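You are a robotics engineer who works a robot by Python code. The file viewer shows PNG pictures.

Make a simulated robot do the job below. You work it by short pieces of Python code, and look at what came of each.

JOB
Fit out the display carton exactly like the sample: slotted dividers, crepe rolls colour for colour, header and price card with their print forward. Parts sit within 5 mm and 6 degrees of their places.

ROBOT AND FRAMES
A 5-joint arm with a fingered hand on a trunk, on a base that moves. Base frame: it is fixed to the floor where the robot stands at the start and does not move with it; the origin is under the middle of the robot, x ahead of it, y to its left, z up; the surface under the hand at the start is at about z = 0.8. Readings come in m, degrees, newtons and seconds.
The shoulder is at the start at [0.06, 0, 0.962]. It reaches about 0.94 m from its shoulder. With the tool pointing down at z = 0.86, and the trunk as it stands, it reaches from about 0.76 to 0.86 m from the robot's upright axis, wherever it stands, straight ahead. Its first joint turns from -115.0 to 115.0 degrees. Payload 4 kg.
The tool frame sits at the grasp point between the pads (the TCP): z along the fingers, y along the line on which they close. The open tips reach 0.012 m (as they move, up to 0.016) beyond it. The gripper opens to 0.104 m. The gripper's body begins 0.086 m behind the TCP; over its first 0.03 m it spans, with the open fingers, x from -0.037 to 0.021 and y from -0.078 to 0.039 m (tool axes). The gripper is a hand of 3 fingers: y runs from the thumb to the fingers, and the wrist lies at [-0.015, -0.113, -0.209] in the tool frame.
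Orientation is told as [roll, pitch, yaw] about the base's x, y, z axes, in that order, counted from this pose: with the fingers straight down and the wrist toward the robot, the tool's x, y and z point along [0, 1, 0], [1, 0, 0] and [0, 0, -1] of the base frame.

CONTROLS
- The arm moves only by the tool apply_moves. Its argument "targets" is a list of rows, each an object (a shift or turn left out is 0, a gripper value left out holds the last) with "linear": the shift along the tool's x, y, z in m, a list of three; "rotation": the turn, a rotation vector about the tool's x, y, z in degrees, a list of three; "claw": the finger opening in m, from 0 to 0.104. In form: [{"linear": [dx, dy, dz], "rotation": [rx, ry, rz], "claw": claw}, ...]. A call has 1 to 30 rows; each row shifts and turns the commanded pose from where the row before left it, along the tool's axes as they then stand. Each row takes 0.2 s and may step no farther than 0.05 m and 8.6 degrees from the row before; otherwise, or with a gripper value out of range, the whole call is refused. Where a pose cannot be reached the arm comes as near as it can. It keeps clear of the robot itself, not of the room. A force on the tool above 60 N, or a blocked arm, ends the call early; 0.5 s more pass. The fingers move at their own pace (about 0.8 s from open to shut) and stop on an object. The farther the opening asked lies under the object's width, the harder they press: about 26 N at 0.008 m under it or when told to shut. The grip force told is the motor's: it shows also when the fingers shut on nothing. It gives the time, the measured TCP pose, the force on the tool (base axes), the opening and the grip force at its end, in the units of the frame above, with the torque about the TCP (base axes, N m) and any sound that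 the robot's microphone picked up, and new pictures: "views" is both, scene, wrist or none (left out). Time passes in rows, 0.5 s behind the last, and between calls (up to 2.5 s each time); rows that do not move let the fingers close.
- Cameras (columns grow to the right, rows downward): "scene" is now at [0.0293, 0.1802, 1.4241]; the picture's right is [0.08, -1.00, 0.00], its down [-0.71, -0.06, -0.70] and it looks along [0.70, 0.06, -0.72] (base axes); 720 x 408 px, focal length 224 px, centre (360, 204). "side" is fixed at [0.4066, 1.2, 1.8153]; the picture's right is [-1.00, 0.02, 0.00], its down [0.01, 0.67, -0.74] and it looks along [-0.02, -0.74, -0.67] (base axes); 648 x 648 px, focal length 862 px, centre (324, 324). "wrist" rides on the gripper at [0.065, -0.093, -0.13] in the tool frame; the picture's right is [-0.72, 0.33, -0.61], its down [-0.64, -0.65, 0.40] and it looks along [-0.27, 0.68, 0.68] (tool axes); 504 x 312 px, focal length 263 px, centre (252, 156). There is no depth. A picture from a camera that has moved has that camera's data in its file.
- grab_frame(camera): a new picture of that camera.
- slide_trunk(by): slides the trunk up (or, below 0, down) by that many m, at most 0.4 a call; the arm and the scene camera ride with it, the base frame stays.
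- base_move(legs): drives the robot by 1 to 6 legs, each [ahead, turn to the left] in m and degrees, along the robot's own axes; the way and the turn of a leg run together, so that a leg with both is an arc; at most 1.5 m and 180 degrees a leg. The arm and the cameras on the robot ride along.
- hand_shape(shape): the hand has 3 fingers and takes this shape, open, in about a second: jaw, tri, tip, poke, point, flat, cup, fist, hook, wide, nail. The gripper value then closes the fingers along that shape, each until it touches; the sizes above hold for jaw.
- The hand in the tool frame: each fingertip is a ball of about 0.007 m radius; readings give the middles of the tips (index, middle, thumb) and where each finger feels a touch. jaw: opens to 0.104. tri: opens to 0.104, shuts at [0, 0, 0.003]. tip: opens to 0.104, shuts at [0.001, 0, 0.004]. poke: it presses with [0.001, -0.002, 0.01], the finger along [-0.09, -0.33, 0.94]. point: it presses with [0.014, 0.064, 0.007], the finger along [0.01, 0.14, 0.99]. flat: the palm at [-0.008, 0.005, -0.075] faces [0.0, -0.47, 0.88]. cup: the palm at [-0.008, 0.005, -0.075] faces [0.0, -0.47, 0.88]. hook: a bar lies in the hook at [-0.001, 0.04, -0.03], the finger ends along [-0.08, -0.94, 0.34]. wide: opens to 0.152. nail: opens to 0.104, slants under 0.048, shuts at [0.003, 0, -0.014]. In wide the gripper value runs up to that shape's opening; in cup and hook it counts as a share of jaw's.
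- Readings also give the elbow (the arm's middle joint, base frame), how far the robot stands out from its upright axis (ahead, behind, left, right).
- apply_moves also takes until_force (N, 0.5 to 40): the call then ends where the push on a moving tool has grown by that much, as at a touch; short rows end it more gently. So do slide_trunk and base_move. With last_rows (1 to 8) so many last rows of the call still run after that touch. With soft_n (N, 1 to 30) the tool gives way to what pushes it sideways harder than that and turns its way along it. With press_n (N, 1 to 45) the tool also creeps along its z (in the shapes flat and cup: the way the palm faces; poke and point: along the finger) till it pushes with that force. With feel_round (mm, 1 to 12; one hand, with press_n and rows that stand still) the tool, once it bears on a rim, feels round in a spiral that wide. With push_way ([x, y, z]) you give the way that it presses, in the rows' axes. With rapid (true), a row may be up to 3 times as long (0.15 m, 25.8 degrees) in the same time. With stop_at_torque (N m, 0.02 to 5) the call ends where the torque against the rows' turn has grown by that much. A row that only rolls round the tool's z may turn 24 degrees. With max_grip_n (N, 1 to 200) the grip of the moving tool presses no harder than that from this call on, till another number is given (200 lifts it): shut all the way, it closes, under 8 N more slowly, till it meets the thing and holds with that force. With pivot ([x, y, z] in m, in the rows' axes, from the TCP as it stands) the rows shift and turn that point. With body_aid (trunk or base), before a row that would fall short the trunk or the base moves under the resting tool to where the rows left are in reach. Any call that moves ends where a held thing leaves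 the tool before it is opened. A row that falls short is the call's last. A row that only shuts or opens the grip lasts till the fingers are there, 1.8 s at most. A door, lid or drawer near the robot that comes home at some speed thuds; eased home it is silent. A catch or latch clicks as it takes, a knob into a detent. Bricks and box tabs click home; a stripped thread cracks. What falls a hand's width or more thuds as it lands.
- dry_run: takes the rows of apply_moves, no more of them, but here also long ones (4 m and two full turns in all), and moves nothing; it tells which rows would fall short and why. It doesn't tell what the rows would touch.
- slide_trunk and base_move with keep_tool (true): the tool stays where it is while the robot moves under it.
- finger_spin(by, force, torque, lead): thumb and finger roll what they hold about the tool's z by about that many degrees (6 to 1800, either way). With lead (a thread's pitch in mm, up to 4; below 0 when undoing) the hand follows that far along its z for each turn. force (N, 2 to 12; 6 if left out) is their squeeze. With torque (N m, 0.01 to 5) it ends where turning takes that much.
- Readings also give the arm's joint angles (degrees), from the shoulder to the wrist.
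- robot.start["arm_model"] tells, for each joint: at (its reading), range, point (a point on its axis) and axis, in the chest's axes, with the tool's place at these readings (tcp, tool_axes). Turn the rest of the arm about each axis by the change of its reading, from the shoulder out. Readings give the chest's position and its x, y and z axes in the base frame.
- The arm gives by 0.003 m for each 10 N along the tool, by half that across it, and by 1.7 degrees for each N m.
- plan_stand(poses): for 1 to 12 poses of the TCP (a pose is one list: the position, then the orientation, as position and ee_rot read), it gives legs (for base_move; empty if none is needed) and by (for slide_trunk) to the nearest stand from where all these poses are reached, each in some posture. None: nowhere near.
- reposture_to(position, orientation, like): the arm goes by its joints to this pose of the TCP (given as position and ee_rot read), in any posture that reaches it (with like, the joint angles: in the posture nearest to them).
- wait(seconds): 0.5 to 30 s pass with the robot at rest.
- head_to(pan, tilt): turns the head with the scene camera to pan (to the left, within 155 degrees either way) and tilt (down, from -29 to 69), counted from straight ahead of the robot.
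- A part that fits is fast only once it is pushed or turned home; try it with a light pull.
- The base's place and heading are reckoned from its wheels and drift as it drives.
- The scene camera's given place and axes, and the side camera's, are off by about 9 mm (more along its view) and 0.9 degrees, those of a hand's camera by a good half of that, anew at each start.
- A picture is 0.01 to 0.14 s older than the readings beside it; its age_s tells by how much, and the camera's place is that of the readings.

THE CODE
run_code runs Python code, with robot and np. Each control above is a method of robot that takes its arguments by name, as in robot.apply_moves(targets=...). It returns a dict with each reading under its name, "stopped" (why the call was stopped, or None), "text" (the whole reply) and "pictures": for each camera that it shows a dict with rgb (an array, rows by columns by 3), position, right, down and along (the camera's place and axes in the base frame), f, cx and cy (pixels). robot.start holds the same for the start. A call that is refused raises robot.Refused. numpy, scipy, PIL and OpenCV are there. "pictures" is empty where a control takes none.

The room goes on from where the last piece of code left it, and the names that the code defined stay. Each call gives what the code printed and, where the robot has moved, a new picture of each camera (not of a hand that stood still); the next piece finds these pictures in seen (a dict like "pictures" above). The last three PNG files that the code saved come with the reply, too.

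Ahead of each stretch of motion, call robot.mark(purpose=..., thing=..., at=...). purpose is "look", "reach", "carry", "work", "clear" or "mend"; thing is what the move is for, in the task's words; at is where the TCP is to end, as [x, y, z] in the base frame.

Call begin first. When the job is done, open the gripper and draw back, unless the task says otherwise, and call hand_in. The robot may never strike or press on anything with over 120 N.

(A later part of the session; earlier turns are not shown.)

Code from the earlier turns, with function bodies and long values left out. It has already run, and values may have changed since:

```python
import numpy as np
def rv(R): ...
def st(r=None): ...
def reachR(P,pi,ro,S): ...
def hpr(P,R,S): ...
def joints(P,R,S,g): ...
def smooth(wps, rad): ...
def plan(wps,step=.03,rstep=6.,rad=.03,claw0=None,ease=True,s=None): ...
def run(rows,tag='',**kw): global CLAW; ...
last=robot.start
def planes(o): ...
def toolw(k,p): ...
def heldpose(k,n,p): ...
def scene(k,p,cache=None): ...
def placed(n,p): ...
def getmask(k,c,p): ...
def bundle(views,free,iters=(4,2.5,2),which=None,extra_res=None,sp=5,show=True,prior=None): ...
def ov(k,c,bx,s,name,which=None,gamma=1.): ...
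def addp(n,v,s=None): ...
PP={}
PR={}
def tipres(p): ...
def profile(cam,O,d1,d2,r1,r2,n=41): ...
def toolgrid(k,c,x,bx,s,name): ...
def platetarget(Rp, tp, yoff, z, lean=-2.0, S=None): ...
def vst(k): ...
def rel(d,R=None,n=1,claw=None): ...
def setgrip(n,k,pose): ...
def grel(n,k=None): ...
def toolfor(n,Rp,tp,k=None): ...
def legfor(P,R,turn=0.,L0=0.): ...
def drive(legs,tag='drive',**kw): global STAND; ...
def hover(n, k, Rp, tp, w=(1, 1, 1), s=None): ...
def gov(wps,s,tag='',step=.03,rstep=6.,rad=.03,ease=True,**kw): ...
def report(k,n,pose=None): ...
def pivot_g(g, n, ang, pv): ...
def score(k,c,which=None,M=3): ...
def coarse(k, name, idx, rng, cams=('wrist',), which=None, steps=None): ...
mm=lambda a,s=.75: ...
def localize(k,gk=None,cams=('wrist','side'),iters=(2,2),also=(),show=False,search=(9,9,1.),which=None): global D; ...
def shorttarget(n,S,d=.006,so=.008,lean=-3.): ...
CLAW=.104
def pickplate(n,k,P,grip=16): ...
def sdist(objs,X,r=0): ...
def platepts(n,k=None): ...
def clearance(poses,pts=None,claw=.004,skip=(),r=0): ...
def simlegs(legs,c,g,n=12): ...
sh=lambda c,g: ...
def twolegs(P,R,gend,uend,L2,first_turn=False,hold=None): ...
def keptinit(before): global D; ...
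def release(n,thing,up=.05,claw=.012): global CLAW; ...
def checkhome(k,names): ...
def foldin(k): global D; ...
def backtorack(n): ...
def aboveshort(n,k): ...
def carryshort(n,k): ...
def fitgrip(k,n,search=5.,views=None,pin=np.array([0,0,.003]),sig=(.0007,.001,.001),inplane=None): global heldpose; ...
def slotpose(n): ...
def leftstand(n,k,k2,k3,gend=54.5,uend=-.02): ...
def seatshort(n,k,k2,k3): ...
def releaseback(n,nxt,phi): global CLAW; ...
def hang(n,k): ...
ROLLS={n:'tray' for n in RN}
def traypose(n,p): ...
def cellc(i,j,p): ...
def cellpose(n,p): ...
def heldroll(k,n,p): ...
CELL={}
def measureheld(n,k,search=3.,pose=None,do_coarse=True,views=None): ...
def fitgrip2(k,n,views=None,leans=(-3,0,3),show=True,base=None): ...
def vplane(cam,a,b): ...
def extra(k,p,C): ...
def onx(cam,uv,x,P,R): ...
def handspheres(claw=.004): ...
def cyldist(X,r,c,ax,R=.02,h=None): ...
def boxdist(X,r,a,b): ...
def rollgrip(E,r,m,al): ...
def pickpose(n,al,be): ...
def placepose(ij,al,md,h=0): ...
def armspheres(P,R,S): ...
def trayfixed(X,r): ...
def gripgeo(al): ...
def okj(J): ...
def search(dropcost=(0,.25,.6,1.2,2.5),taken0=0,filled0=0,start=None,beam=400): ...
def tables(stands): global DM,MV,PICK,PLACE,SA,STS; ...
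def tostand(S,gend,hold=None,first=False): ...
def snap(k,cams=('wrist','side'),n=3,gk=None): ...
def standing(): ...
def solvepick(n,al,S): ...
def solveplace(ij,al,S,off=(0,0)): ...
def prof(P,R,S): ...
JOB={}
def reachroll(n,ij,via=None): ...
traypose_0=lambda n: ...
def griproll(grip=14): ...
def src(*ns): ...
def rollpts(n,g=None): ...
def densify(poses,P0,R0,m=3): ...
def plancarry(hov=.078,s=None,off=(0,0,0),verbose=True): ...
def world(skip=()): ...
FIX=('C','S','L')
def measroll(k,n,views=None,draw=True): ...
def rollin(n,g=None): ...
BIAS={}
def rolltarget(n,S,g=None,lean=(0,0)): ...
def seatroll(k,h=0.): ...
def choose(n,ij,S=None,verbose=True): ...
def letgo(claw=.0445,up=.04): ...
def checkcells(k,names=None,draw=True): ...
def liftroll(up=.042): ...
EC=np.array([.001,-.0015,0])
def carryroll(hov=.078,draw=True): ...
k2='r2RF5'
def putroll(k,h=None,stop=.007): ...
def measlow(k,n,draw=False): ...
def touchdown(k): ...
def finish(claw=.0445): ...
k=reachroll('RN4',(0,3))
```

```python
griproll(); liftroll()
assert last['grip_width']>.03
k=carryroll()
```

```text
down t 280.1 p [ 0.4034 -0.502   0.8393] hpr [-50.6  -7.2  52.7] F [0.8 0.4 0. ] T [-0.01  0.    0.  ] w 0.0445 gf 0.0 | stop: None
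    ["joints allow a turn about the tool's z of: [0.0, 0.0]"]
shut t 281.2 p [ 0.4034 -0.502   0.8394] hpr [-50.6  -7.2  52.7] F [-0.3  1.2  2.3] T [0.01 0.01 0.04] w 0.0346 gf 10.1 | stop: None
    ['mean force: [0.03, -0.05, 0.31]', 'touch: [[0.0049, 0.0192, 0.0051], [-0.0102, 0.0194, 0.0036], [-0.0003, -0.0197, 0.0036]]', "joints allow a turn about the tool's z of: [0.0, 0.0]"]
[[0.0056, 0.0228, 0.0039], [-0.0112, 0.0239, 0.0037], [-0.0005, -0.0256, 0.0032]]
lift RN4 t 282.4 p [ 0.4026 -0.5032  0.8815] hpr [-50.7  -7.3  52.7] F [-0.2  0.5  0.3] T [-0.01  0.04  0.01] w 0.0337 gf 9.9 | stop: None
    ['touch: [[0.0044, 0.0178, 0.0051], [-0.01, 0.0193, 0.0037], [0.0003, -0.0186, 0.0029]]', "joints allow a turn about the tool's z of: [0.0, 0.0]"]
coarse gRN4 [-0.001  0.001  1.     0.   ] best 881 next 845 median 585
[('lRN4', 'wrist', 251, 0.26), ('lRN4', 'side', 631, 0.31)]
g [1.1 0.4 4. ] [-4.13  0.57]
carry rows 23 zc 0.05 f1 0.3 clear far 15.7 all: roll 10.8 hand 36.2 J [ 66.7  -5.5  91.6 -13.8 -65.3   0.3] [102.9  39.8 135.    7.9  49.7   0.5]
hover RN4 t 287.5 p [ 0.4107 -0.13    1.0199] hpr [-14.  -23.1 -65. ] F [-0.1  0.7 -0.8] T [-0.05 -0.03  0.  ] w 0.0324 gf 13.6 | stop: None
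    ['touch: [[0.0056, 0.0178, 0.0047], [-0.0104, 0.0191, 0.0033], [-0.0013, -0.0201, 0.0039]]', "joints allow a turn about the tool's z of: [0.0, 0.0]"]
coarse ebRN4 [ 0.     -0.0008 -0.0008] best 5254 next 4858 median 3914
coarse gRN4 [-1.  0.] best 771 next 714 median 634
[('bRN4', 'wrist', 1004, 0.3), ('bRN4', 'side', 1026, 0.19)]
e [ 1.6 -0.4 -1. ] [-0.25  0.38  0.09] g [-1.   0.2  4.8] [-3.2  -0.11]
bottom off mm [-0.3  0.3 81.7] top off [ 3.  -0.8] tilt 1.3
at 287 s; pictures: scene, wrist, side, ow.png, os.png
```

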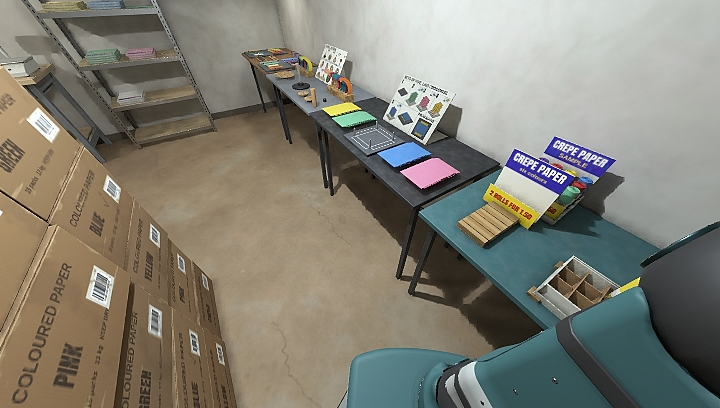

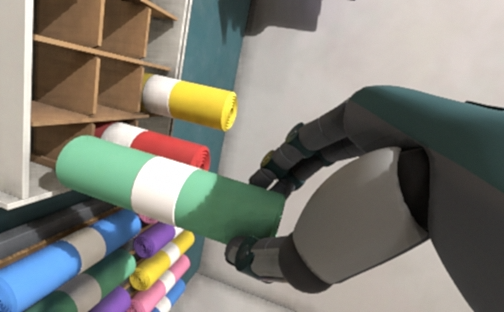

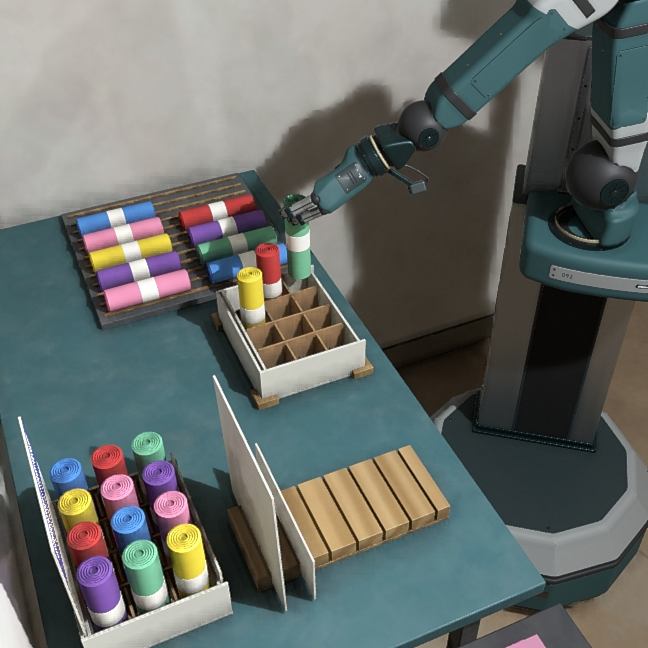

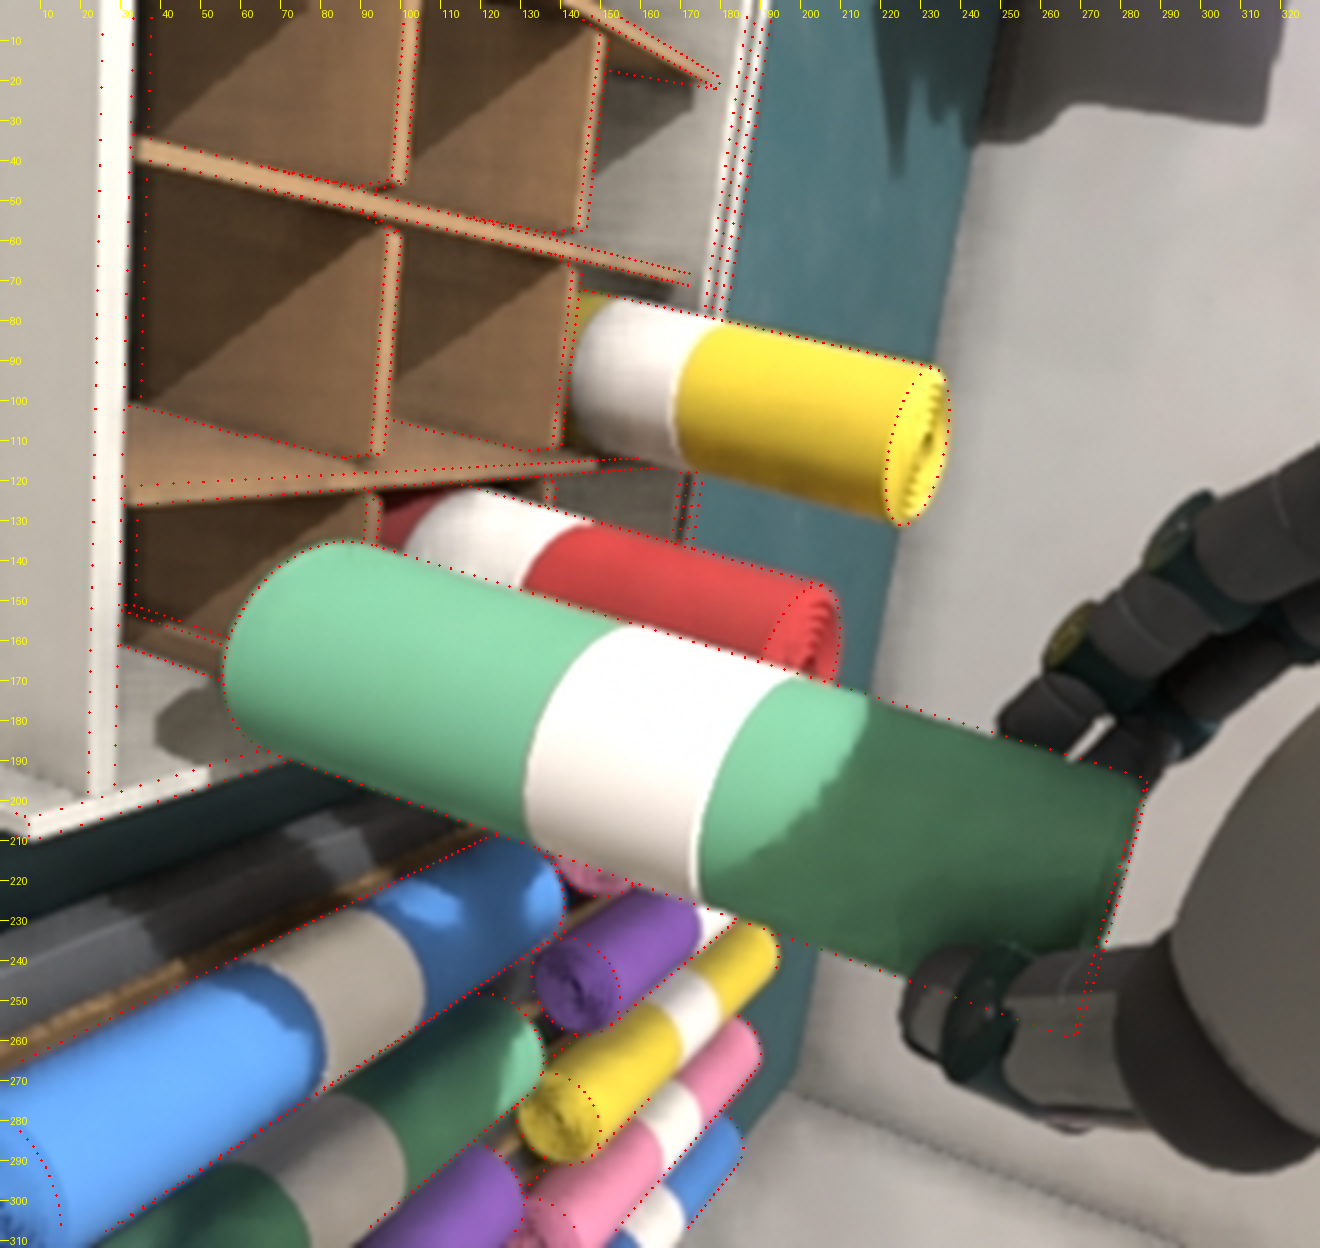

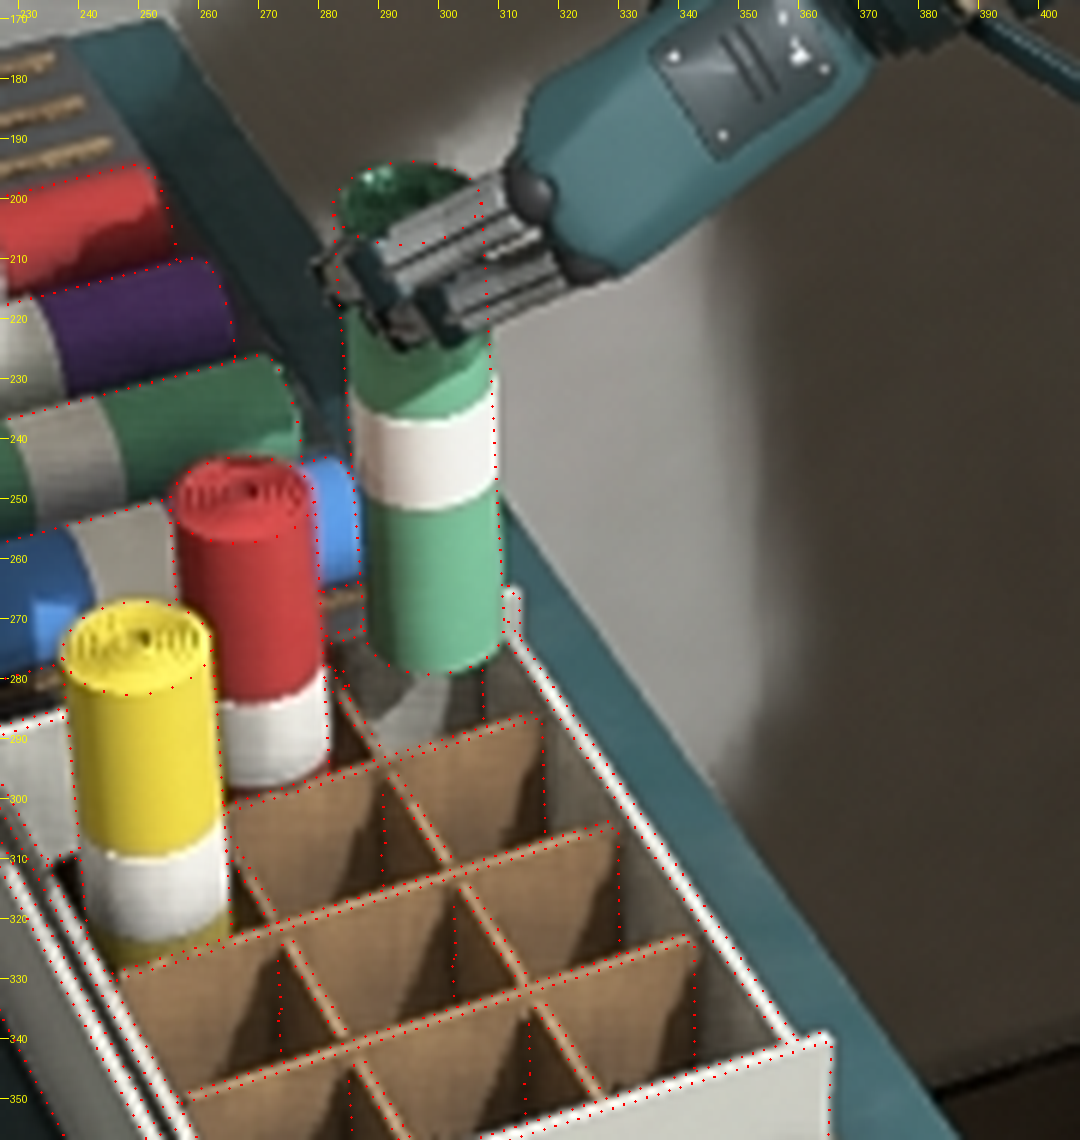

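```python
k2=putroll(k)
assert np.linalg.norm(JOB['bot'][:2])<.0045
touchdown(k2); finish()
```

```text
rows 7 roll clear 0.0035 hand 0.0055
lower t 291.0 p [ 0.4079 -0.1288  0.9457] hpr [-14.  -24.3 -65.4] F [ 0.3 -0.  -0.2] T [ 0.   -0.04 -0.01] w 0.0315 gf 11.9 | stop: None
    ['touch: [[0.006, 0.018, 0.0051], [-0.0099, 0.0188, 0.0039], [-0.0013, -0.0201, 0.0039]]', "joints allow a turn about the tool's z of: [0.0, 0.0]"]
coarse esRN4 [ 0.0008 -0.0008  0.    ] best 4373 next 4148 median 3619
[('sRN4', 'wrist', 746, 0.28), ('sRN4', 'side', 1015, 0.19)]
e [ 0.9 -1.1 -0.4] [-0.15  0.26  0.08] bottom off mm [-1.   0.4  7. ] top off [-1.1  0.3]
touch t 292.3 p [ 0.4079 -0.1283  0.9403] hpr [-13.9 -24.3 -65.3] F [ 0.8 -0.7  0.8] T [ 0.03  0.01 -0.02] w 0.0327 gf 14.2 | stop: stopped in row 4: the force on the tool changed by as much as was asked; the commanded pose now lies on the row's line, as far along as the tool got
    ['touch: [[0.0051, 0.0172, 0.0038], [-0.01, 0.0199, 0.0048], [-0.0015, -0.0203, 0.0038]]', "joints allow a turn about the tool's z of: [0.0, 0.0]", "stopped in row 4: the force on the tool changed by as much as was asked; the commanded pose now lies on the row's line, as far along as the tool got"]
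went down mm 5.4 of 7.0
let go t 294.2 p [ 0.409  -0.1289  0.9803] hpr [-14.  -24.3 -65.3] F [ 0.1  0.4 -0.5] T [-0.   -0.01 -0.03] w 0.0447 gf 0.1 | stop: None
    ["joints allow a turn about the tool's z of: [0.0, 0.0]"]
coarse erRN4 [0.     0.0008 0.    ] best 4492 next 3976 median 3483
coarse cRN4 [-0.002  0.001] best 574 next 531 median 334
[('rRN4', 'wrist', 873, 0.26), ('rRN4', 'side', 1005, 0.18)]
RF5 (1, 3) off mm [3.  1.9 0.5] tilt [-0.1  0.1]
RN4 (0, 3) off mm [-2.7  1.4  0.2] tilt [-0.1  0.2]
RN5 (2, 2) off mm [-0.8 -1.7 -0.2] tilt [-0.2 -0.1]
at 294 s; pictures: scene, wrist, side
```

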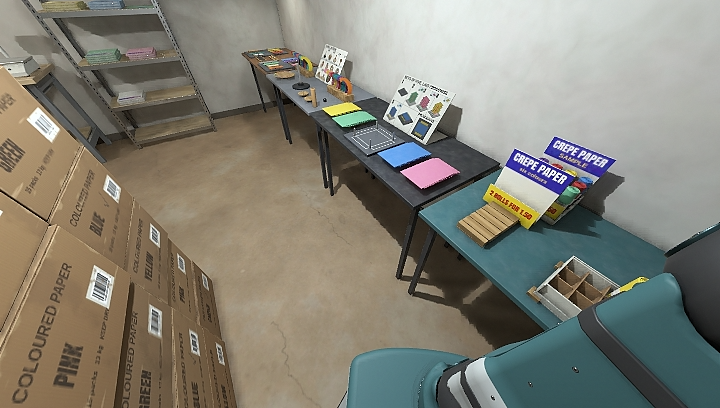

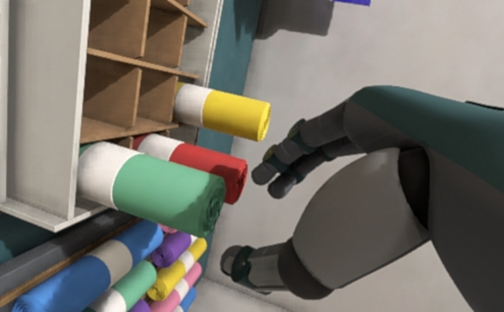

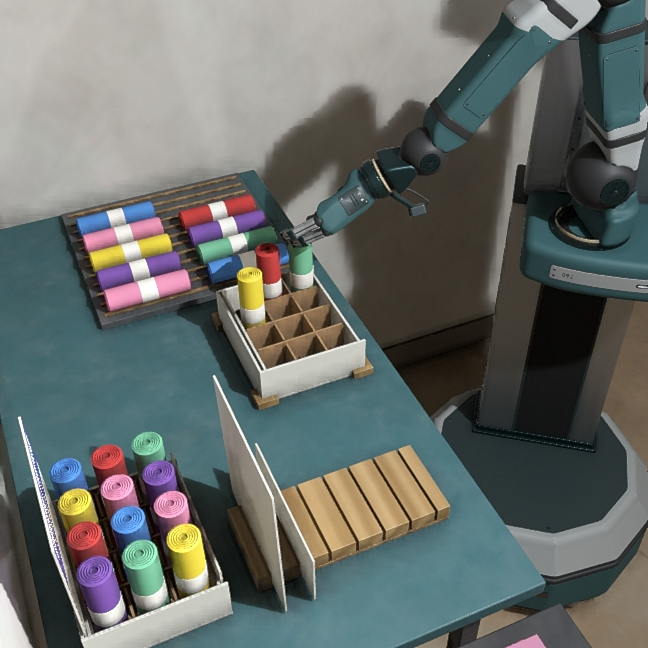

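```python
def touchdown(k):
    n=JOB['n']; P,R=toolw(k,PP); b=JOB['bot']; d=np.r_[BIAS.get(CELL[n],(0,0))-(b[:2]*.8+JOB['top'][:2]*.2),0]; z0=st()['p'][2]
    run(rel(d+[0,0,-b[2]*.45],R,1)+rel([0,0,-b[2]*.55+.0002],R,2),'set down',until_force=3)
    k3='t'+n+'_'; snap(k3); PP['e'+k3]=PP['e'+k].copy(); measlow(k3,n)
k=reachroll('RN3',(2,1))
ov(k,'wrist',(0,0,504,312),2,'ow.png',which=('R','Y'))
```

```text
RN3 (2, 1) al 39 be 5.6 margins mm: tray 3.7 rolls 3.2 carton rolls 50.0 | md -47 drop 0 mm ok True
rows 21 zt 0 clearance 0.015 0.016
above RN3 t 298.8 p [ 0.4017 -0.4399  0.8764] hpr [-47.2 -10.4  58.2] F [-0.4  0.5  0.7] T [ 0.01 -0.01 -0.01] w 0.0448 gf 0.0 | stop: None
    ["joints allow a turn about the tool's z of: [0.0, 0.0]"]
coarse eaRN3 [0.     0.0015] best 2129 next 1969 median 1252
[('aRN3', 'wrist', 334, 0.27), ('aRN3', 'side', 779, 0.25)]
e [ 0.1  1.5 -0.3] [0.09 0.05 0.13] roll off [-0.0019  0.0003 -0.1044] to go mm [  0.9  -0.8 -37.7] turn left [-0.17  0.12  0.16]
at 299 s; pictures: scene, wrist, side, ow.png
```

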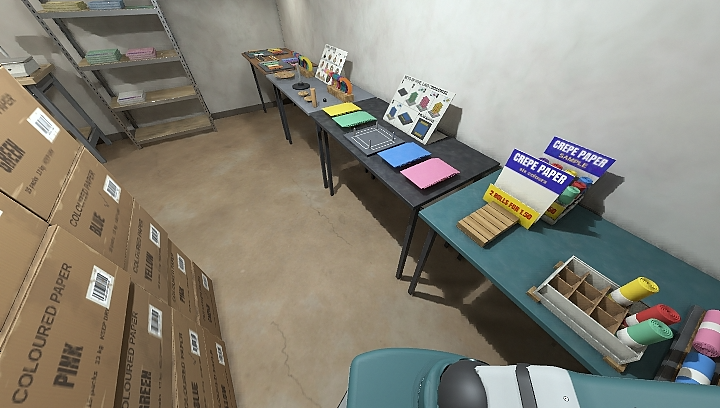

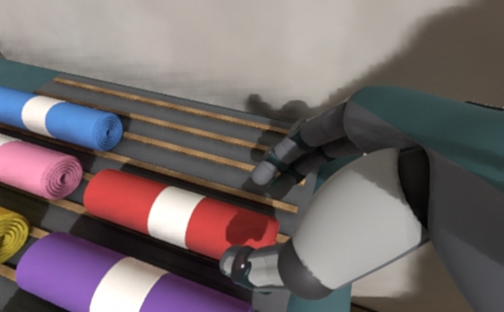

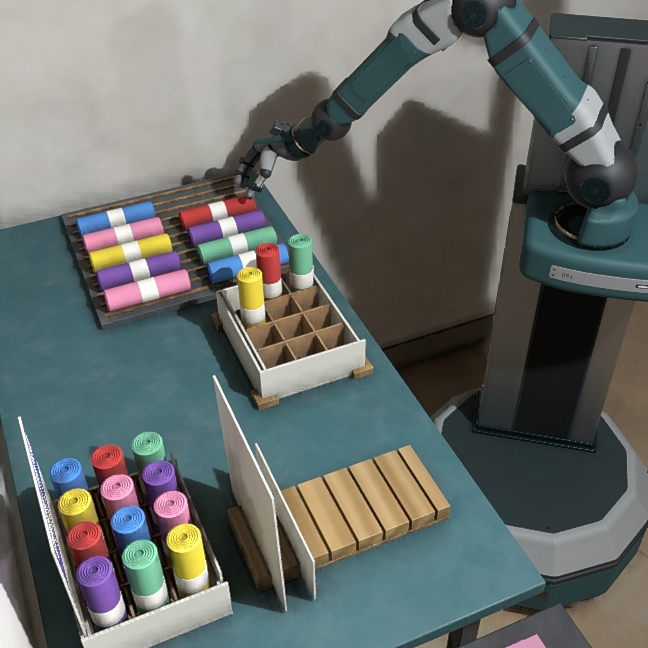

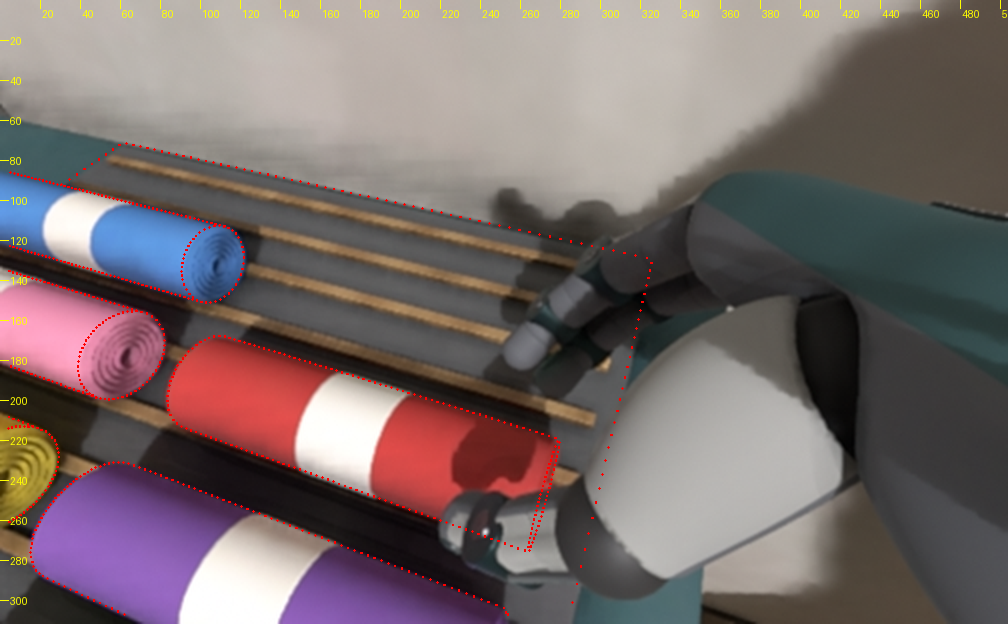

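```python
griproll(); liftroll()
assert last['grip_width']>.03
def plancarry(hov=.078,s=None,off=(0,0,0),verbose=True):
    n=JOB['n']; b=JOB['b']; s=s or st(); P0=s['p']; _,p0,r0=hpr(P0,s['R'],s['S']); P1=b['P']+[0,0,hov]+off; p1,r1=prof(b['P'],b['R'],s['S'])
    pts=rollpts(n); W=world(); hs=handspheres(.035); best=None; L=lambda f:[p0+(p1-p0)*f,r0+(r1-r0)*f]
    for zc in (.02,.035,.05,.07,.09,.105,.12,.135):
        for f1,z1,fr in ((.3,.75,.27),(.2,.8,.25),(.1,.85,.15),(0,.85,.1)):
            zt=P1[2]+zc; A=P0+(P1-P0)*f1; A[2]=P0[2]+(zt-P0[2])*z1; B=P0+(P1-P0)*.7; B[2]=zt+.008; Cc=np.r_[P1[:2],zt]
            rows=plan([[*A,*L(fr)],[*B,*L(.85)],[*Cc,*L(1)],[*P1,*L(1)]],step=.036,rstep=7.5,rad=[.15,.12,.025],s=s)
            if plan.bad: continue
            ps=densify(plan.poses,P0,s['R'],2)
            dr=np.array([sdist(W,P+pts@R.T,0)[0] for P,R in ps]); dh=np.array([sdist(W,P+hs[:,:3]@R.T,hs[:,3])[0] for P,R in ps])
            far=np.array([np.linalg.norm((P-P1)[:2])>.0015 and np.linalg.norm(P-P0)>.03 for P,R in ps])
            m=min(dr[far].min(),dh[far].min())
            if best is None or m>best[0]: best=(m,zc,f1,rows,dr.min(),dh.min(),plan.poses,plan.J)
            if m>.014: break
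        if best and best[0]>.014: break
    if verbose: print('carry rows',len(best[3]),'zc',best[1],'f1',best[2],'clear far %.1f all: roll %.1f hand %.1f'%(best[0]*1e3,best[4]*1e3,best[5]*1e3),'J',best[7].min(0).round(1),best[7].max(0).round(1))
    plancarry.poses=best[6]; return best[3],best[0],P1
s=st(); P,R,pr=rolltarget('RN3',s['S']); JOB['b'].update(P=P,R=R); rows,m,P1=plancarry(off=-EC)
for P,R in plancarry.poses: print(P.round(3),np.round(hpr(P,R,s['S']),0),(P+R@rollin('RN3')[0]).round(3))
```

```text
down t 300.7 p [ 0.4025 -0.4415  0.8395] hpr [-47.3 -10.6  58. ] F [-1.2 -0.   0.3] T [-0.   -0.01 -0.02] w 0.0448 gf 0.0 | stop: None
    ["joints allow a turn about the tool's z of: [0.0, 0.0]"]
shut t 302.0 p [ 0.4024 -0.4414  0.8394] hpr [-47.3 -10.6  58. ] F [-0.6 -0.2  0.4] T [-0.01  0.    0.02] w 0.0335 gf 14.0 | stop: None
    ['mean force: [-0.09, 0.16, 0.07]', 'touch: [[0.0049, 0.0179, 0.0049], [-0.0103, 0.0189, 0.0043], [0.0001, -0.02, 0.0032]]', "joints allow a turn about the tool's z of: [0.0, 0.0]"]
[[0.0062, 0.0233, 0.0033], [-0.0116, 0.0243, 0.0038], [0.0008, -0.0251, 0.0018]]
lift RN3 t 303.1 p [ 0.4023 -0.44    0.8824] hpr [-47.3 -10.5  58. ] F [0.7 0.4 0.1] T [-0.01  0.01 -0.04] w 0.0328 gf 14.5 | stop: None
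    ['touch: [[0.0046, 0.0178, 0.005], [-0.0106, 0.0193, 0.0042], [-0.0005, -0.0201, 0.0025]]', "joints allow a turn about the tool's z of: [0.0, 0.0]"]
coarse gRN3 [-0.002 -0.001  1.75  -1.   ] best 802 next 747 median 568
[('lRN3', 'wrist', 337, 0.23), ('lRN3', 'side', 617, 0.28)]
g [ 1.2 -0.3  2.3] [-3.25  0.17]
carry rows 24 zc 0.09 f1 0.3 clear far 14.4 all: roll 13.6 hand 36.3 J [ 54.4   3.9 105.   -6.3 -61.7   0.4] [ 99.2  33.6 117.   12.1  55.3   0.5]
[ 0.405 -0.43   0.897] [-46. -11.  55.] [ 0.54  -0.423  0.882]
[ 0.411 -0.409  0.925] [-45. -11.  50.] [ 0.544 -0.39   0.904]
[ 0.417 -0.388  0.954] [-43. -12.  44.] [ 0.546 -0.358  0.926]
[ 0.423 -0.366  0.982] [-41. -12.  39.] [ 0.547 -0.326  0.946]
[ 0.428 -0.346  1.006] [-39. -13.  33.] [ 0.547 -0.296  0.961]
[ 0.433 -0.327  1.024] [-37. -13.  27.] [ 0.544 -0.268  0.971]
[ 0.438 -0.309  1.04 ] [-35. -14.  21.] [ 0.54  -0.244  0.978]
[ 0.443 -0.292  1.052] [-33. -14.  14.] [ 0.536 -0.222  0.982]
[ 0.448 -0.276  1.063] [-31. -15.   8.] [ 0.53  -0.203  0.983]
[ 0.452 -0.26   1.071] [-29. -15.   2.] [ 0.524 -0.186  0.984]
[ 0.456 -0.245  1.079] [-28. -16.  -4.] [ 0.518 -0.171  0.983]
[ 0.46  -0.23   1.085] [-26. -16. -10.] [ 0.512 -0.158  0.982]
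[ 0.464 -0.215  1.091] [-24. -17. -16.] [ 0.507 -0.147  0.98 ]
[ 0.469 -0.199  1.096] [-22. -17. -22.] [ 0.502 -0.137  0.979]
[ 0.473 -0.182  1.101] [-20. -18. -28.] [ 0.498 -0.128  0.979]
[ 0.478 -0.164  1.105] [-17. -18. -34.] [ 0.496 -0.118  0.978]
[ 0.484 -0.145  1.109] [-15. -19. -40.] [ 0.495 -0.108  0.978]
[ 0.49  -0.123  1.112] [-12. -19. -46.] [ 0.496 -0.096  0.979]
[ 0.497 -0.097  1.112] [ -9. -20. -51.] [ 0.5   -0.08   0.978]
[ 0.506 -0.064  1.111] [ -6. -20. -56.] [ 0.508 -0.056  0.975]
[ 0.515 -0.031  1.103] [ -2. -20. -61.] [ 0.517 -0.033  0.967]
[ 0.517 -0.025  1.068] [ -2. -20. -62.] [ 0.519 -0.028  0.932]
[ 0.517 -0.025  1.032] [ -2. -20. -62.] [ 0.519 -0.028  0.897]
[ 0.517 -0.025  1.018] [ -2. -20. -62.] [ 0.519 -0.028  0.882]
at 303 s; pictures: scene, wrist, side, ow.png
```

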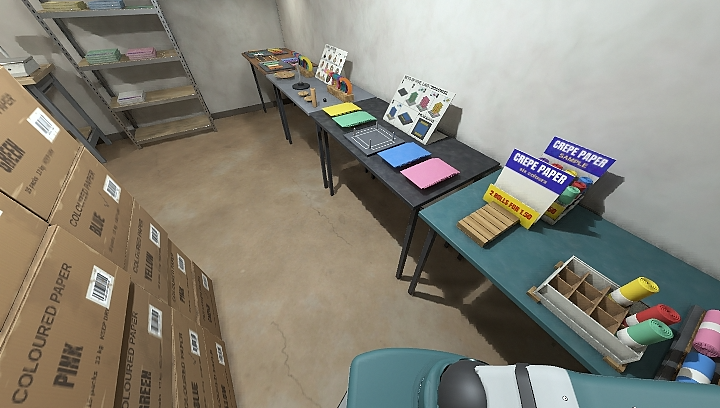

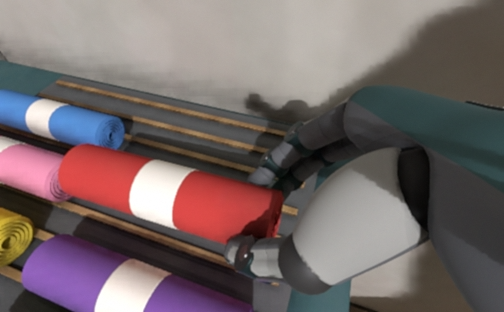

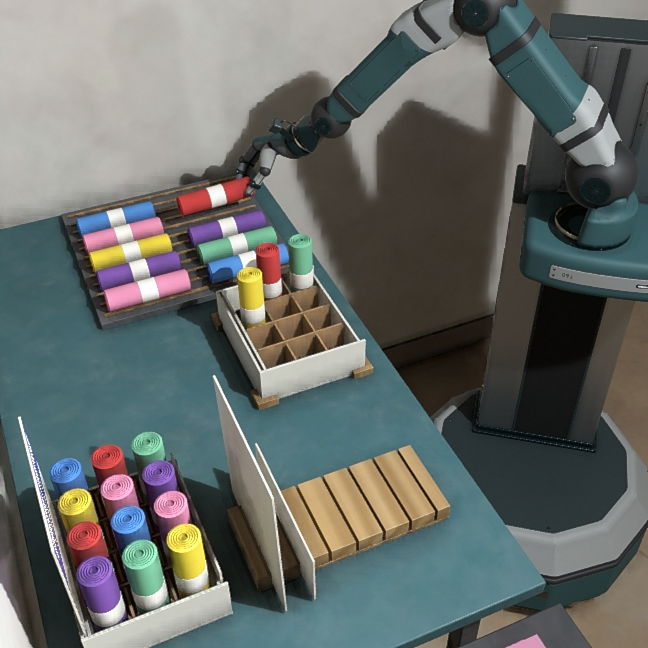

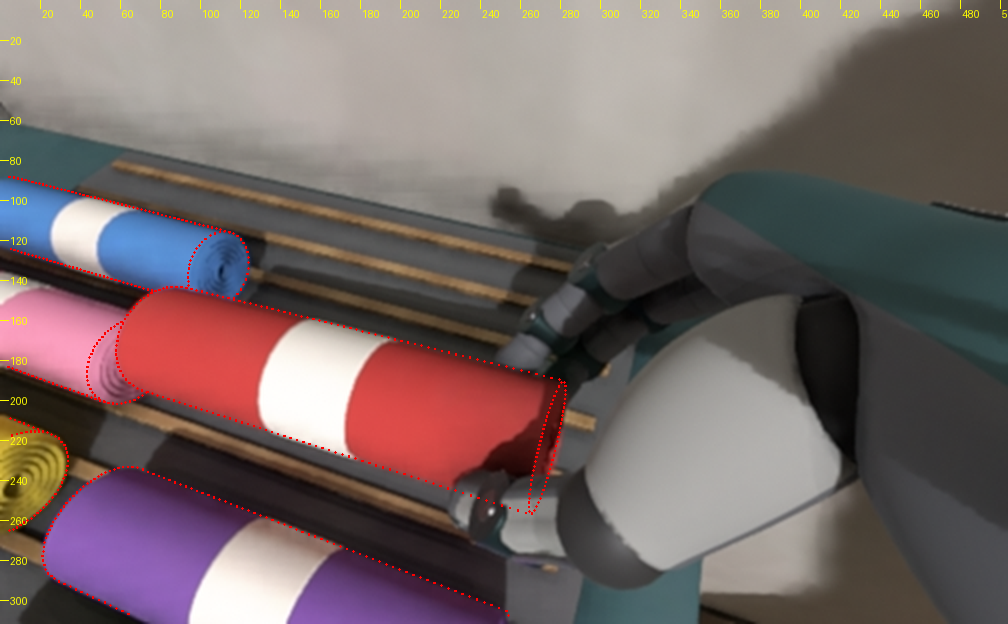

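```python
plan0=plan
def plan2(wps,step=.04,rstep=7.5,rad=.03,claw0=None,ease=True,s=None,acc=.016):
    # like plan, but the change of step from row to row is limited (acc, m per row^2), so corners and ends are taken slowly
    s=s or st(); h,pi,ro=hpr(s['p'],s['R'],s['S']); c0=CLAW if claw0 is None else claw0
    full=[list(s['p'])+[pi,ro,c0]]
    for w in wps:
        w=list(w); w+=full[-1][len(w):]; full.append([full[-1][k] if x is None else x for k,x in enumerate(w)])
    Q=smooth(full,rad); Q=Q[np.r_[True,np.abs(np.diff(Q[:,:5],axis=0)*[1,1,1,.002,.002]).max(1)>1e-6]]
    Rs=[reachR(q[:3],q[3],q[4],s['S']) for q in Q]; dp=np.diff(Q[:,:3],axis=0); dr=np.array([rv(Rs[i+1]@Rs[i].T) for i in range(len(Q)-1)])
    X=np.c_[dp,dr*.0035]; dl=np.linalg.norm(X,axis=1); T=X/dl[:,None]
    vm=dl/np.maximum(np.linalg.norm(dp,axis=1)/step,np.linalg.norm(dr,axis=1)/rstep); kap=np.linalg.norm(np.diff(T,axis=0),axis=1)/((dl[1:]+dl[:-1])/2)+1e-6
    v=np.r_[.006,np.minimum(np.minimum(vm[1:],vm[:-1]),np.sqrt(acc/kap)),.004]
    for i in range(len(dl)): v[i+1]=min(v[i+1],np.sqrt(v[i]**2+2*acc*dl[i]))
    for i in range(len(dl))[::-1]: v[i]=min(v[i],np.sqrt(v[i+1]**2+2*acc*dl[i]))
    cs=np.r_[0,np.cumsum(2*dl/(v[1:]+v[:-1]))]; n=max(1,int(np.ceil(cs[-1]))); rows=[];P,R=s['p'],s['R'];poses=[]
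    for t in np.arange(1,n+1)/n*cs[-1]:
        q=np.array([np.interp(t,cs,Q[:,k]) for k in range(6)]); R2=reachR(q[:3],q[3],q[4],s['S'])
        rows.append(dict(linear=[float(x) for x in R.T@(q[:3]-P)],rotation=[float(x) for x in rv(R.T@R2)],claw=float(round(q[5],4)))); P,R=q[:3],R2; poses.append((P,R))
    J=np.array([joints(P,R,s['S'],s['g']) for P,R in poses]); lo=np.array([-112,-18,2,-115,-172]);hi=np.array([112,155,147,115,172])
    plan.bad=not np.all((J[:,:5]>lo)&(J[:,:5]<hi)); plan.poses=poses; plan.J=J
    return rows
def plancarry(hov=.078,s=None,off=(0,0,0),verbose=True):
    n=JOB['n']; b=JOB['b']; s=s or st(); P0=s['p']; _,p0,r0=hpr(P0,s['R'],s['S']); P1=b['P']+[0,0,hov]+off; p1,r1=prof(b['P'],b['R'],s['S'])
    pts=rollpts(n); W=world(); hs=handspheres(.035); best=None; L=lambda f:[p0+(p1-p0)*f,r0+(r1-r0)*f]
    for zc in (.02,.035,.05,.07,.09,.105,.12,.135):
        for f1,z1,fr in ((.3,.75,.27),(.2,.8,.25),(.1,.85,.15),(0,.85,.1)):
            zt=P1[2]+zc; A=P0+(P1-P0)*f1; A[2]=P0[2]+(zt-P0[2])*z1; B=P0+(P1-P0)*.7; B[2]=zt+.008; Cc=np.r_[P1[:2],zt]
            rows=plan2([[*A,*L(fr)],[*B,*L(.85)],[*Cc,*L(1)],[*P1,*L(1)]],step=.045,rstep=8,rad=[.15,.12,.025],s=s)
            if plan.bad: continue
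            ps=densify(plan.poses,P0,s['R'],2)
            dr=np.array([sdist(W,P+pts@R.T,0)[0] for P,R in ps]); dh=np.array([sdist(W,P+hs[:,:3]@R.T,hs[:,3])[0] for P,R in ps])
            far=np.array([np.linalg.norm((P-P1)[:2])>.0015 and np.linalg.norm(P-P0)>.03 for P,R in ps])
            m=min(dr[far].min(),dh[far].min())
            if best is None or m>best[0]: best=(m,zc,f1,rows,dr.min(),dh.min(),plan.poses,plan.J)
            if m>.015: break
        if best and best[0]>.015: break
    if verbose: print('carry rows',len(best[3]),'zc',best[1],'f1',best[2],'clear far %.1f all: roll %.1f hand %.1f'%(best[0]*1e3,best[4]*1e3,best[5]*1e3),'J',best[7].min(0).round(1),best[7].max(0).round(1))
    plancarry.poses=best[6]; return best[3],best[0],P1
rows,m,P1=plancarry(off=-EC)
for P,R in plancarry.poses[-10:]: print(P.round(3),np.round(hpr(P,R,s['S']),0),(P+R@rollin('RN3')[0]).round(3))
print(max(np.linalg.norm(r['linear']) for r in rows),max(np.linalg.norm(r['rotation']) for r in rows))
assert len(rows)<=30 and m>.012
k=carryroll()
```

```text
carry rows 26 zc 0.105 f1 0.3 clear far 24.9 all: roll 13.6 hand 35.2 J [ 54.4   3.1 104.6  -6.7 -61.7   0.4] [ 99.5  34.4 117.   14.3  56.4   0.5]
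[ 0.483 -0.146  1.123] [-15. -19. -40.] [ 0.495 -0.109  0.993]
[ 0.489 -0.124  1.126] [-13. -19. -46.] [ 0.496 -0.097  0.993]
[ 0.497 -0.097  1.127] [ -9. -20. -51.] [ 0.5   -0.08   0.993]
[ 0.506 -0.065  1.126] [ -6. -20. -56.] [ 0.508 -0.057  0.99 ]
[ 0.513 -0.04   1.123] [ -3. -20. -60.] [ 0.514 -0.039  0.987]
[ 0.516 -0.028  1.112] [ -2. -20. -61.] [ 0.518 -0.03   0.976]
[ 0.517 -0.025  1.09 ] [ -2. -20. -62.] [ 0.519 -0.028  0.955]
[ 0.517 -0.025  1.056] [ -2. -20. -62.] [ 0.519 -0.028  0.92 ]
[ 0.517 -0.025  1.03 ] [ -2. -20. -62.] [ 0.519 -0.028  0.894]
[ 0.517 -0.025  1.018] [ -2. -20. -62.] [ 0.519 -0.028  0.882]
0.04202260271248552 7.736000454678467
carry rows 26 zc 0.105 f1 0.3 clear far 25.9 all: roll 14.5 hand 35.2 J [ 54.4   3.1 104.6  -6.7 -61.7   0.4] [ 99.5  34.4 116.9  14.4  56.4   0.5]
hover RN3 t 308.7 p [ 0.52   -0.0283  1.0179] hpr [ -2.  -20.2 -61.6] F [-0.4 -0.4  0.2] T [ 0.03 -0.01 -0.01] w 0.0318 gf 13.2 | stop: None
    ['touch: [[0.005, 0.0173, 0.0048], [-0.0102, 0.0183, 0.0029], [-0.0004, -0.0195, 0.0026]]', "joints allow a turn about the tool's z of: [0.0, 0.0]"]
coarse ebRN3 [ 0.0015 -0.0015  0.    ] best 3162 next 2747 median 2178
coarse gRN3 [-1.5  0.5] best 764 next 739 median 647
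[('bRN3', 'wrist', 601, 0.16), ('bRN3', 'side', 912, 0.17)]
e [ 0.8 -1.4  0.9] [0.08 0.07 0.07] g [0.9 0.3 3.9] [-3.52  0.12]
bottom off mm [ 4.4 -2.9 79.2] top off [ 4.7 -3. ] tilt 0.1
at 309 s; pictures: scene, wrist, side, ow.png, os.png
```

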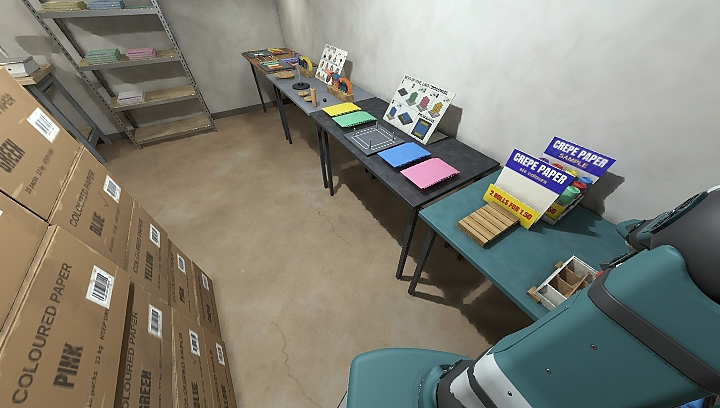

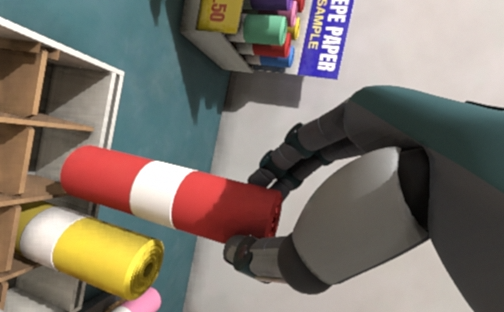

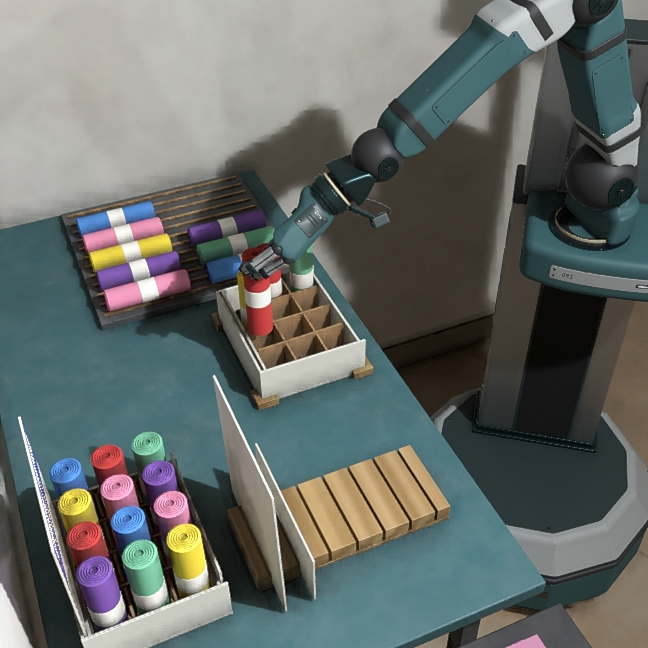

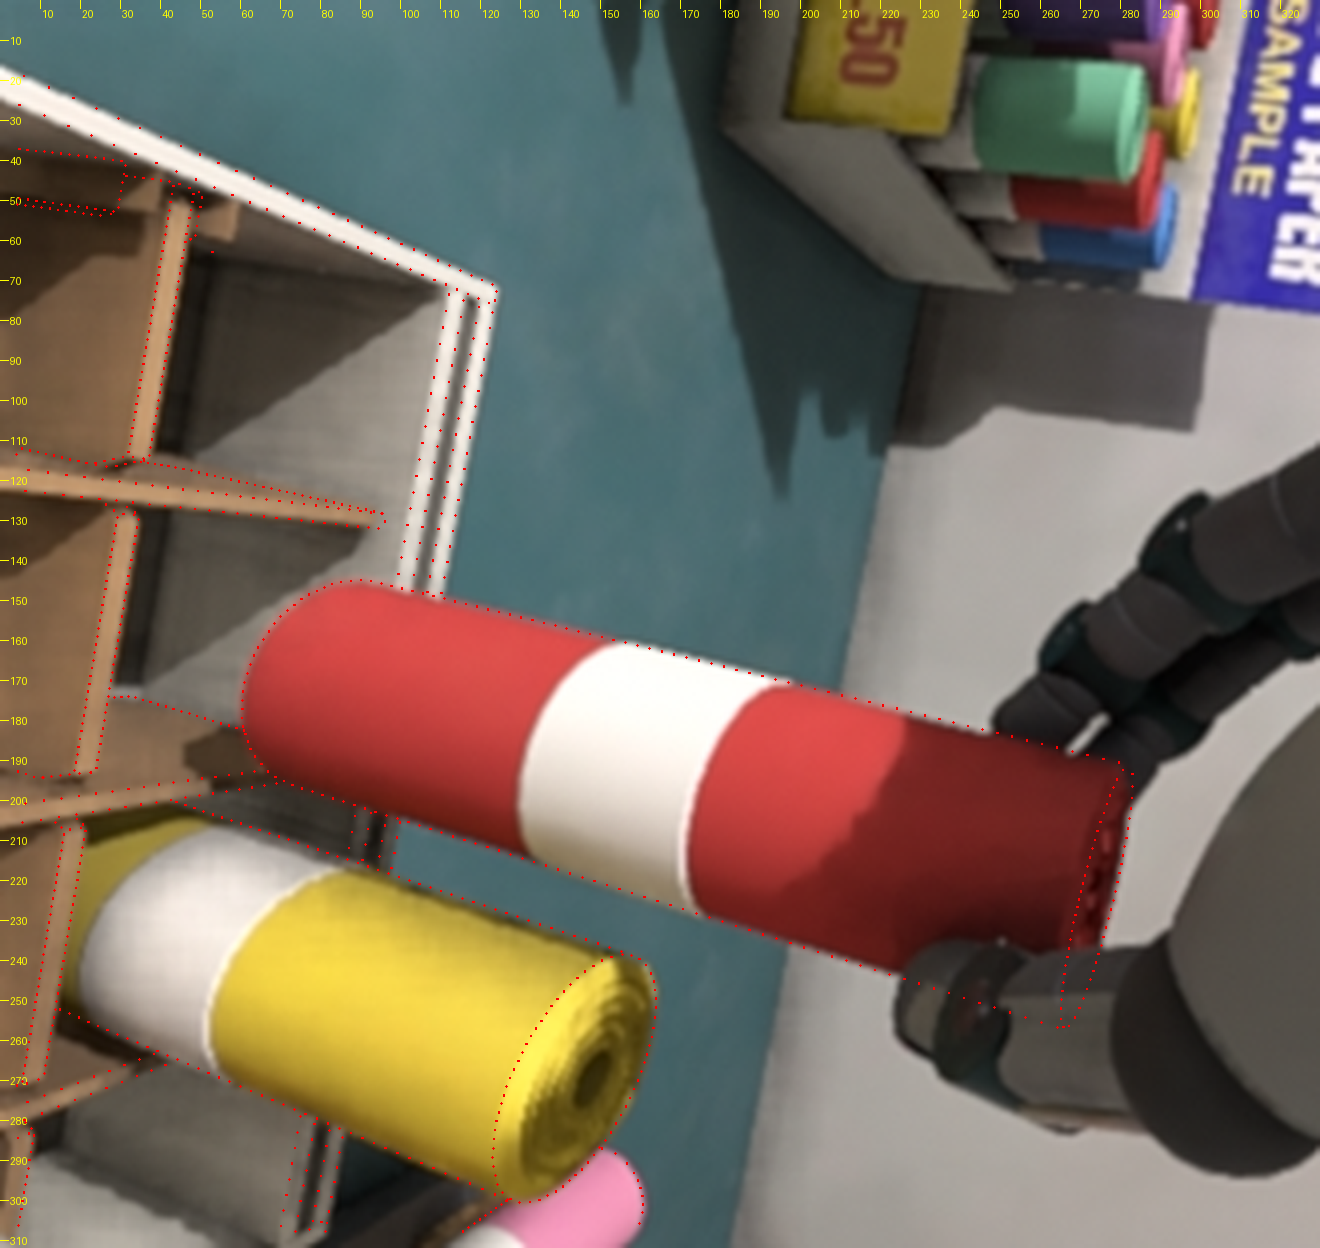

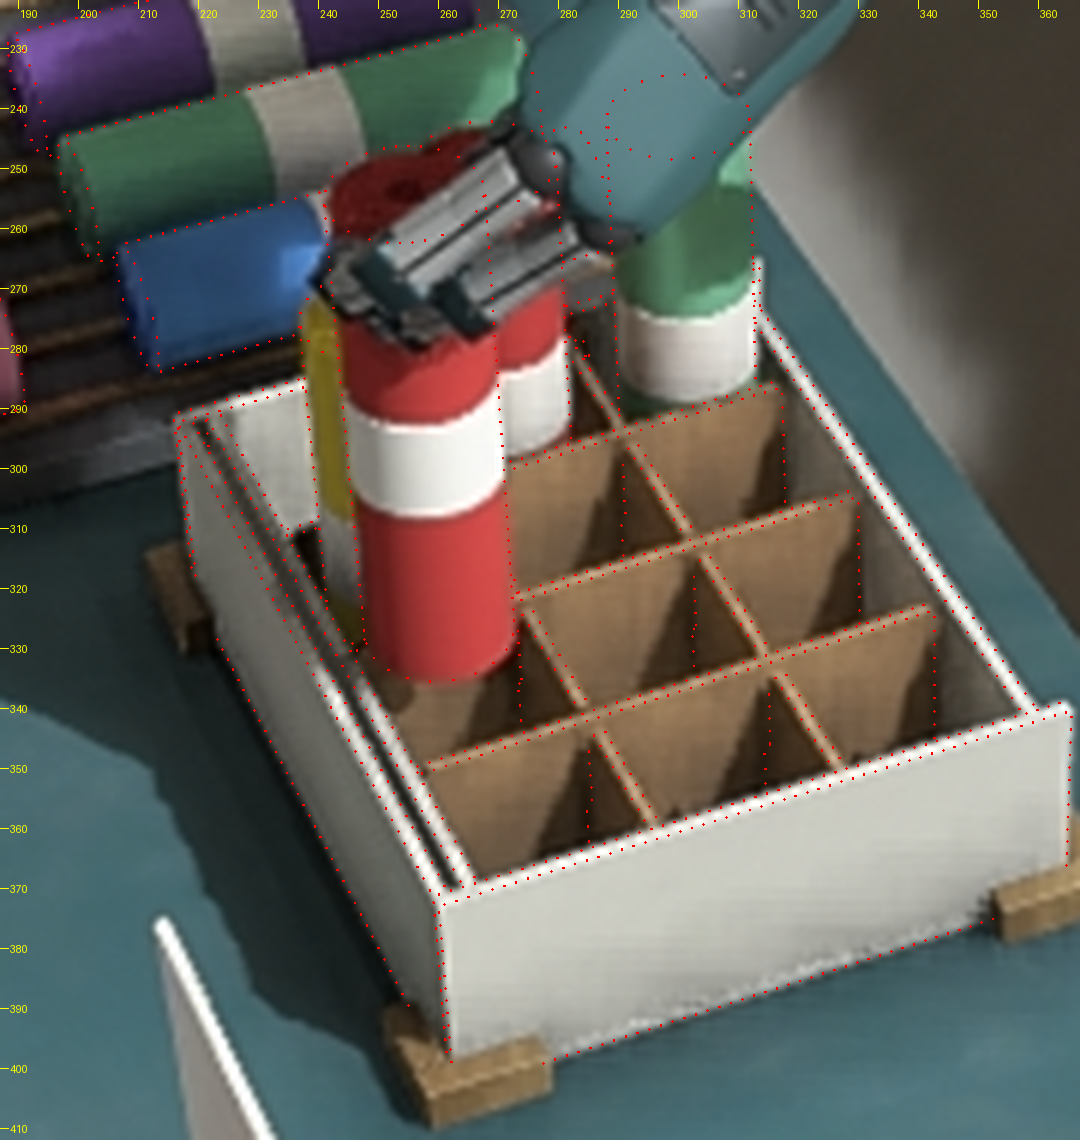

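```python
k2=putroll(k)
assert np.linalg.norm(JOB['bot'][:2])<.0045
touchdown(k2)
def openclear(claw=.0445,k=None):
    n=JOB['n']; P,R=toolw(k or 't'+n+'_',PP); hs=handspheres(claw); out=[]
    for m,w in ROLLS.items():
        if w=='cell':
            d=min(cyldist(P+[0,0,z]+hs[:,:3]@R.T,hs[:,3],*cellpose(m,PP)).min() for z in (0,.004,.008,.015))
            if d<.01: out.append((m,round(d*1e3,1)))
    print('open',claw,'clear of',out); return min([d for m,d in out]+[10])
openclear()
```

```text
rows 7 roll clear 0.0047 hand 0.0172
lower t 312.1 p [ 0.5165 -0.0246  0.9474] hpr [ -1.6 -20.6 -61.8] F [0.6 0.8 0.8] T [-0.   -0.01 -0.01] w 0.0324 gf 13.8 | stop: None
    ['touch: [[0.0052, 0.0181, 0.0047], [-0.0109, 0.0179, 0.0034], [0.0003, -0.0204, 0.0035]]', "joints allow a turn about the tool's z of: [0.0, 0.0]"]
coarse esRN3 [-0.0015  0.0008  0.    ] best 4397 next 3634 median 2849
[('sRN3', 'wrist', 799, 0.21), ('sRN3', 'side', 906, 0.19)]
e [-0.4 -0.9  0.4] [-0.07 -0.17  0.01] bottom off mm [0.4 0.  7.3] top off [-1.1  0.6]
set down t 313.5 p [ 0.5161 -0.0241  0.9422] hpr [ -1.5 -20.6 -61.7] F [ 0.3 -0.5  2.1] T [ 0.02 -0.03  0.  ] w 0.0323 gf 13.9 | stop: stopped in row 3: the force on the tool changed by as much as was asked; the commanded pose now lies on the row's line, as far along as the tool got
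    ['touch: [[0.0045, 0.0179, 0.0047], [-0.0103, 0.0178, 0.0028], [0.0001, -0.0199, 0.0032]]', "joints allow a turn about the tool's z of: [0.0, 0.0]", "stopped in row 3: the force on the tool changed by as much as was asked; the commanded pose now lies on the row's line, as far along as the tool got"]
coarse etRN3_ [0.     0.0008 0.    ] best 4464 next 3801 median 2985
[('tRN3_', 'wrist', 782, 0.24), ('tRN3_', 'side', 888, 0.18)]
e [-0.8 -0.3  0.6] [-0.1  -0.19  0.01] bottom off mm [-0.4  0.1  2.5] top off [-2.1  0.5]
open 0.0445 clear of []
at 314 s; pictures: scene, wrist, side
```

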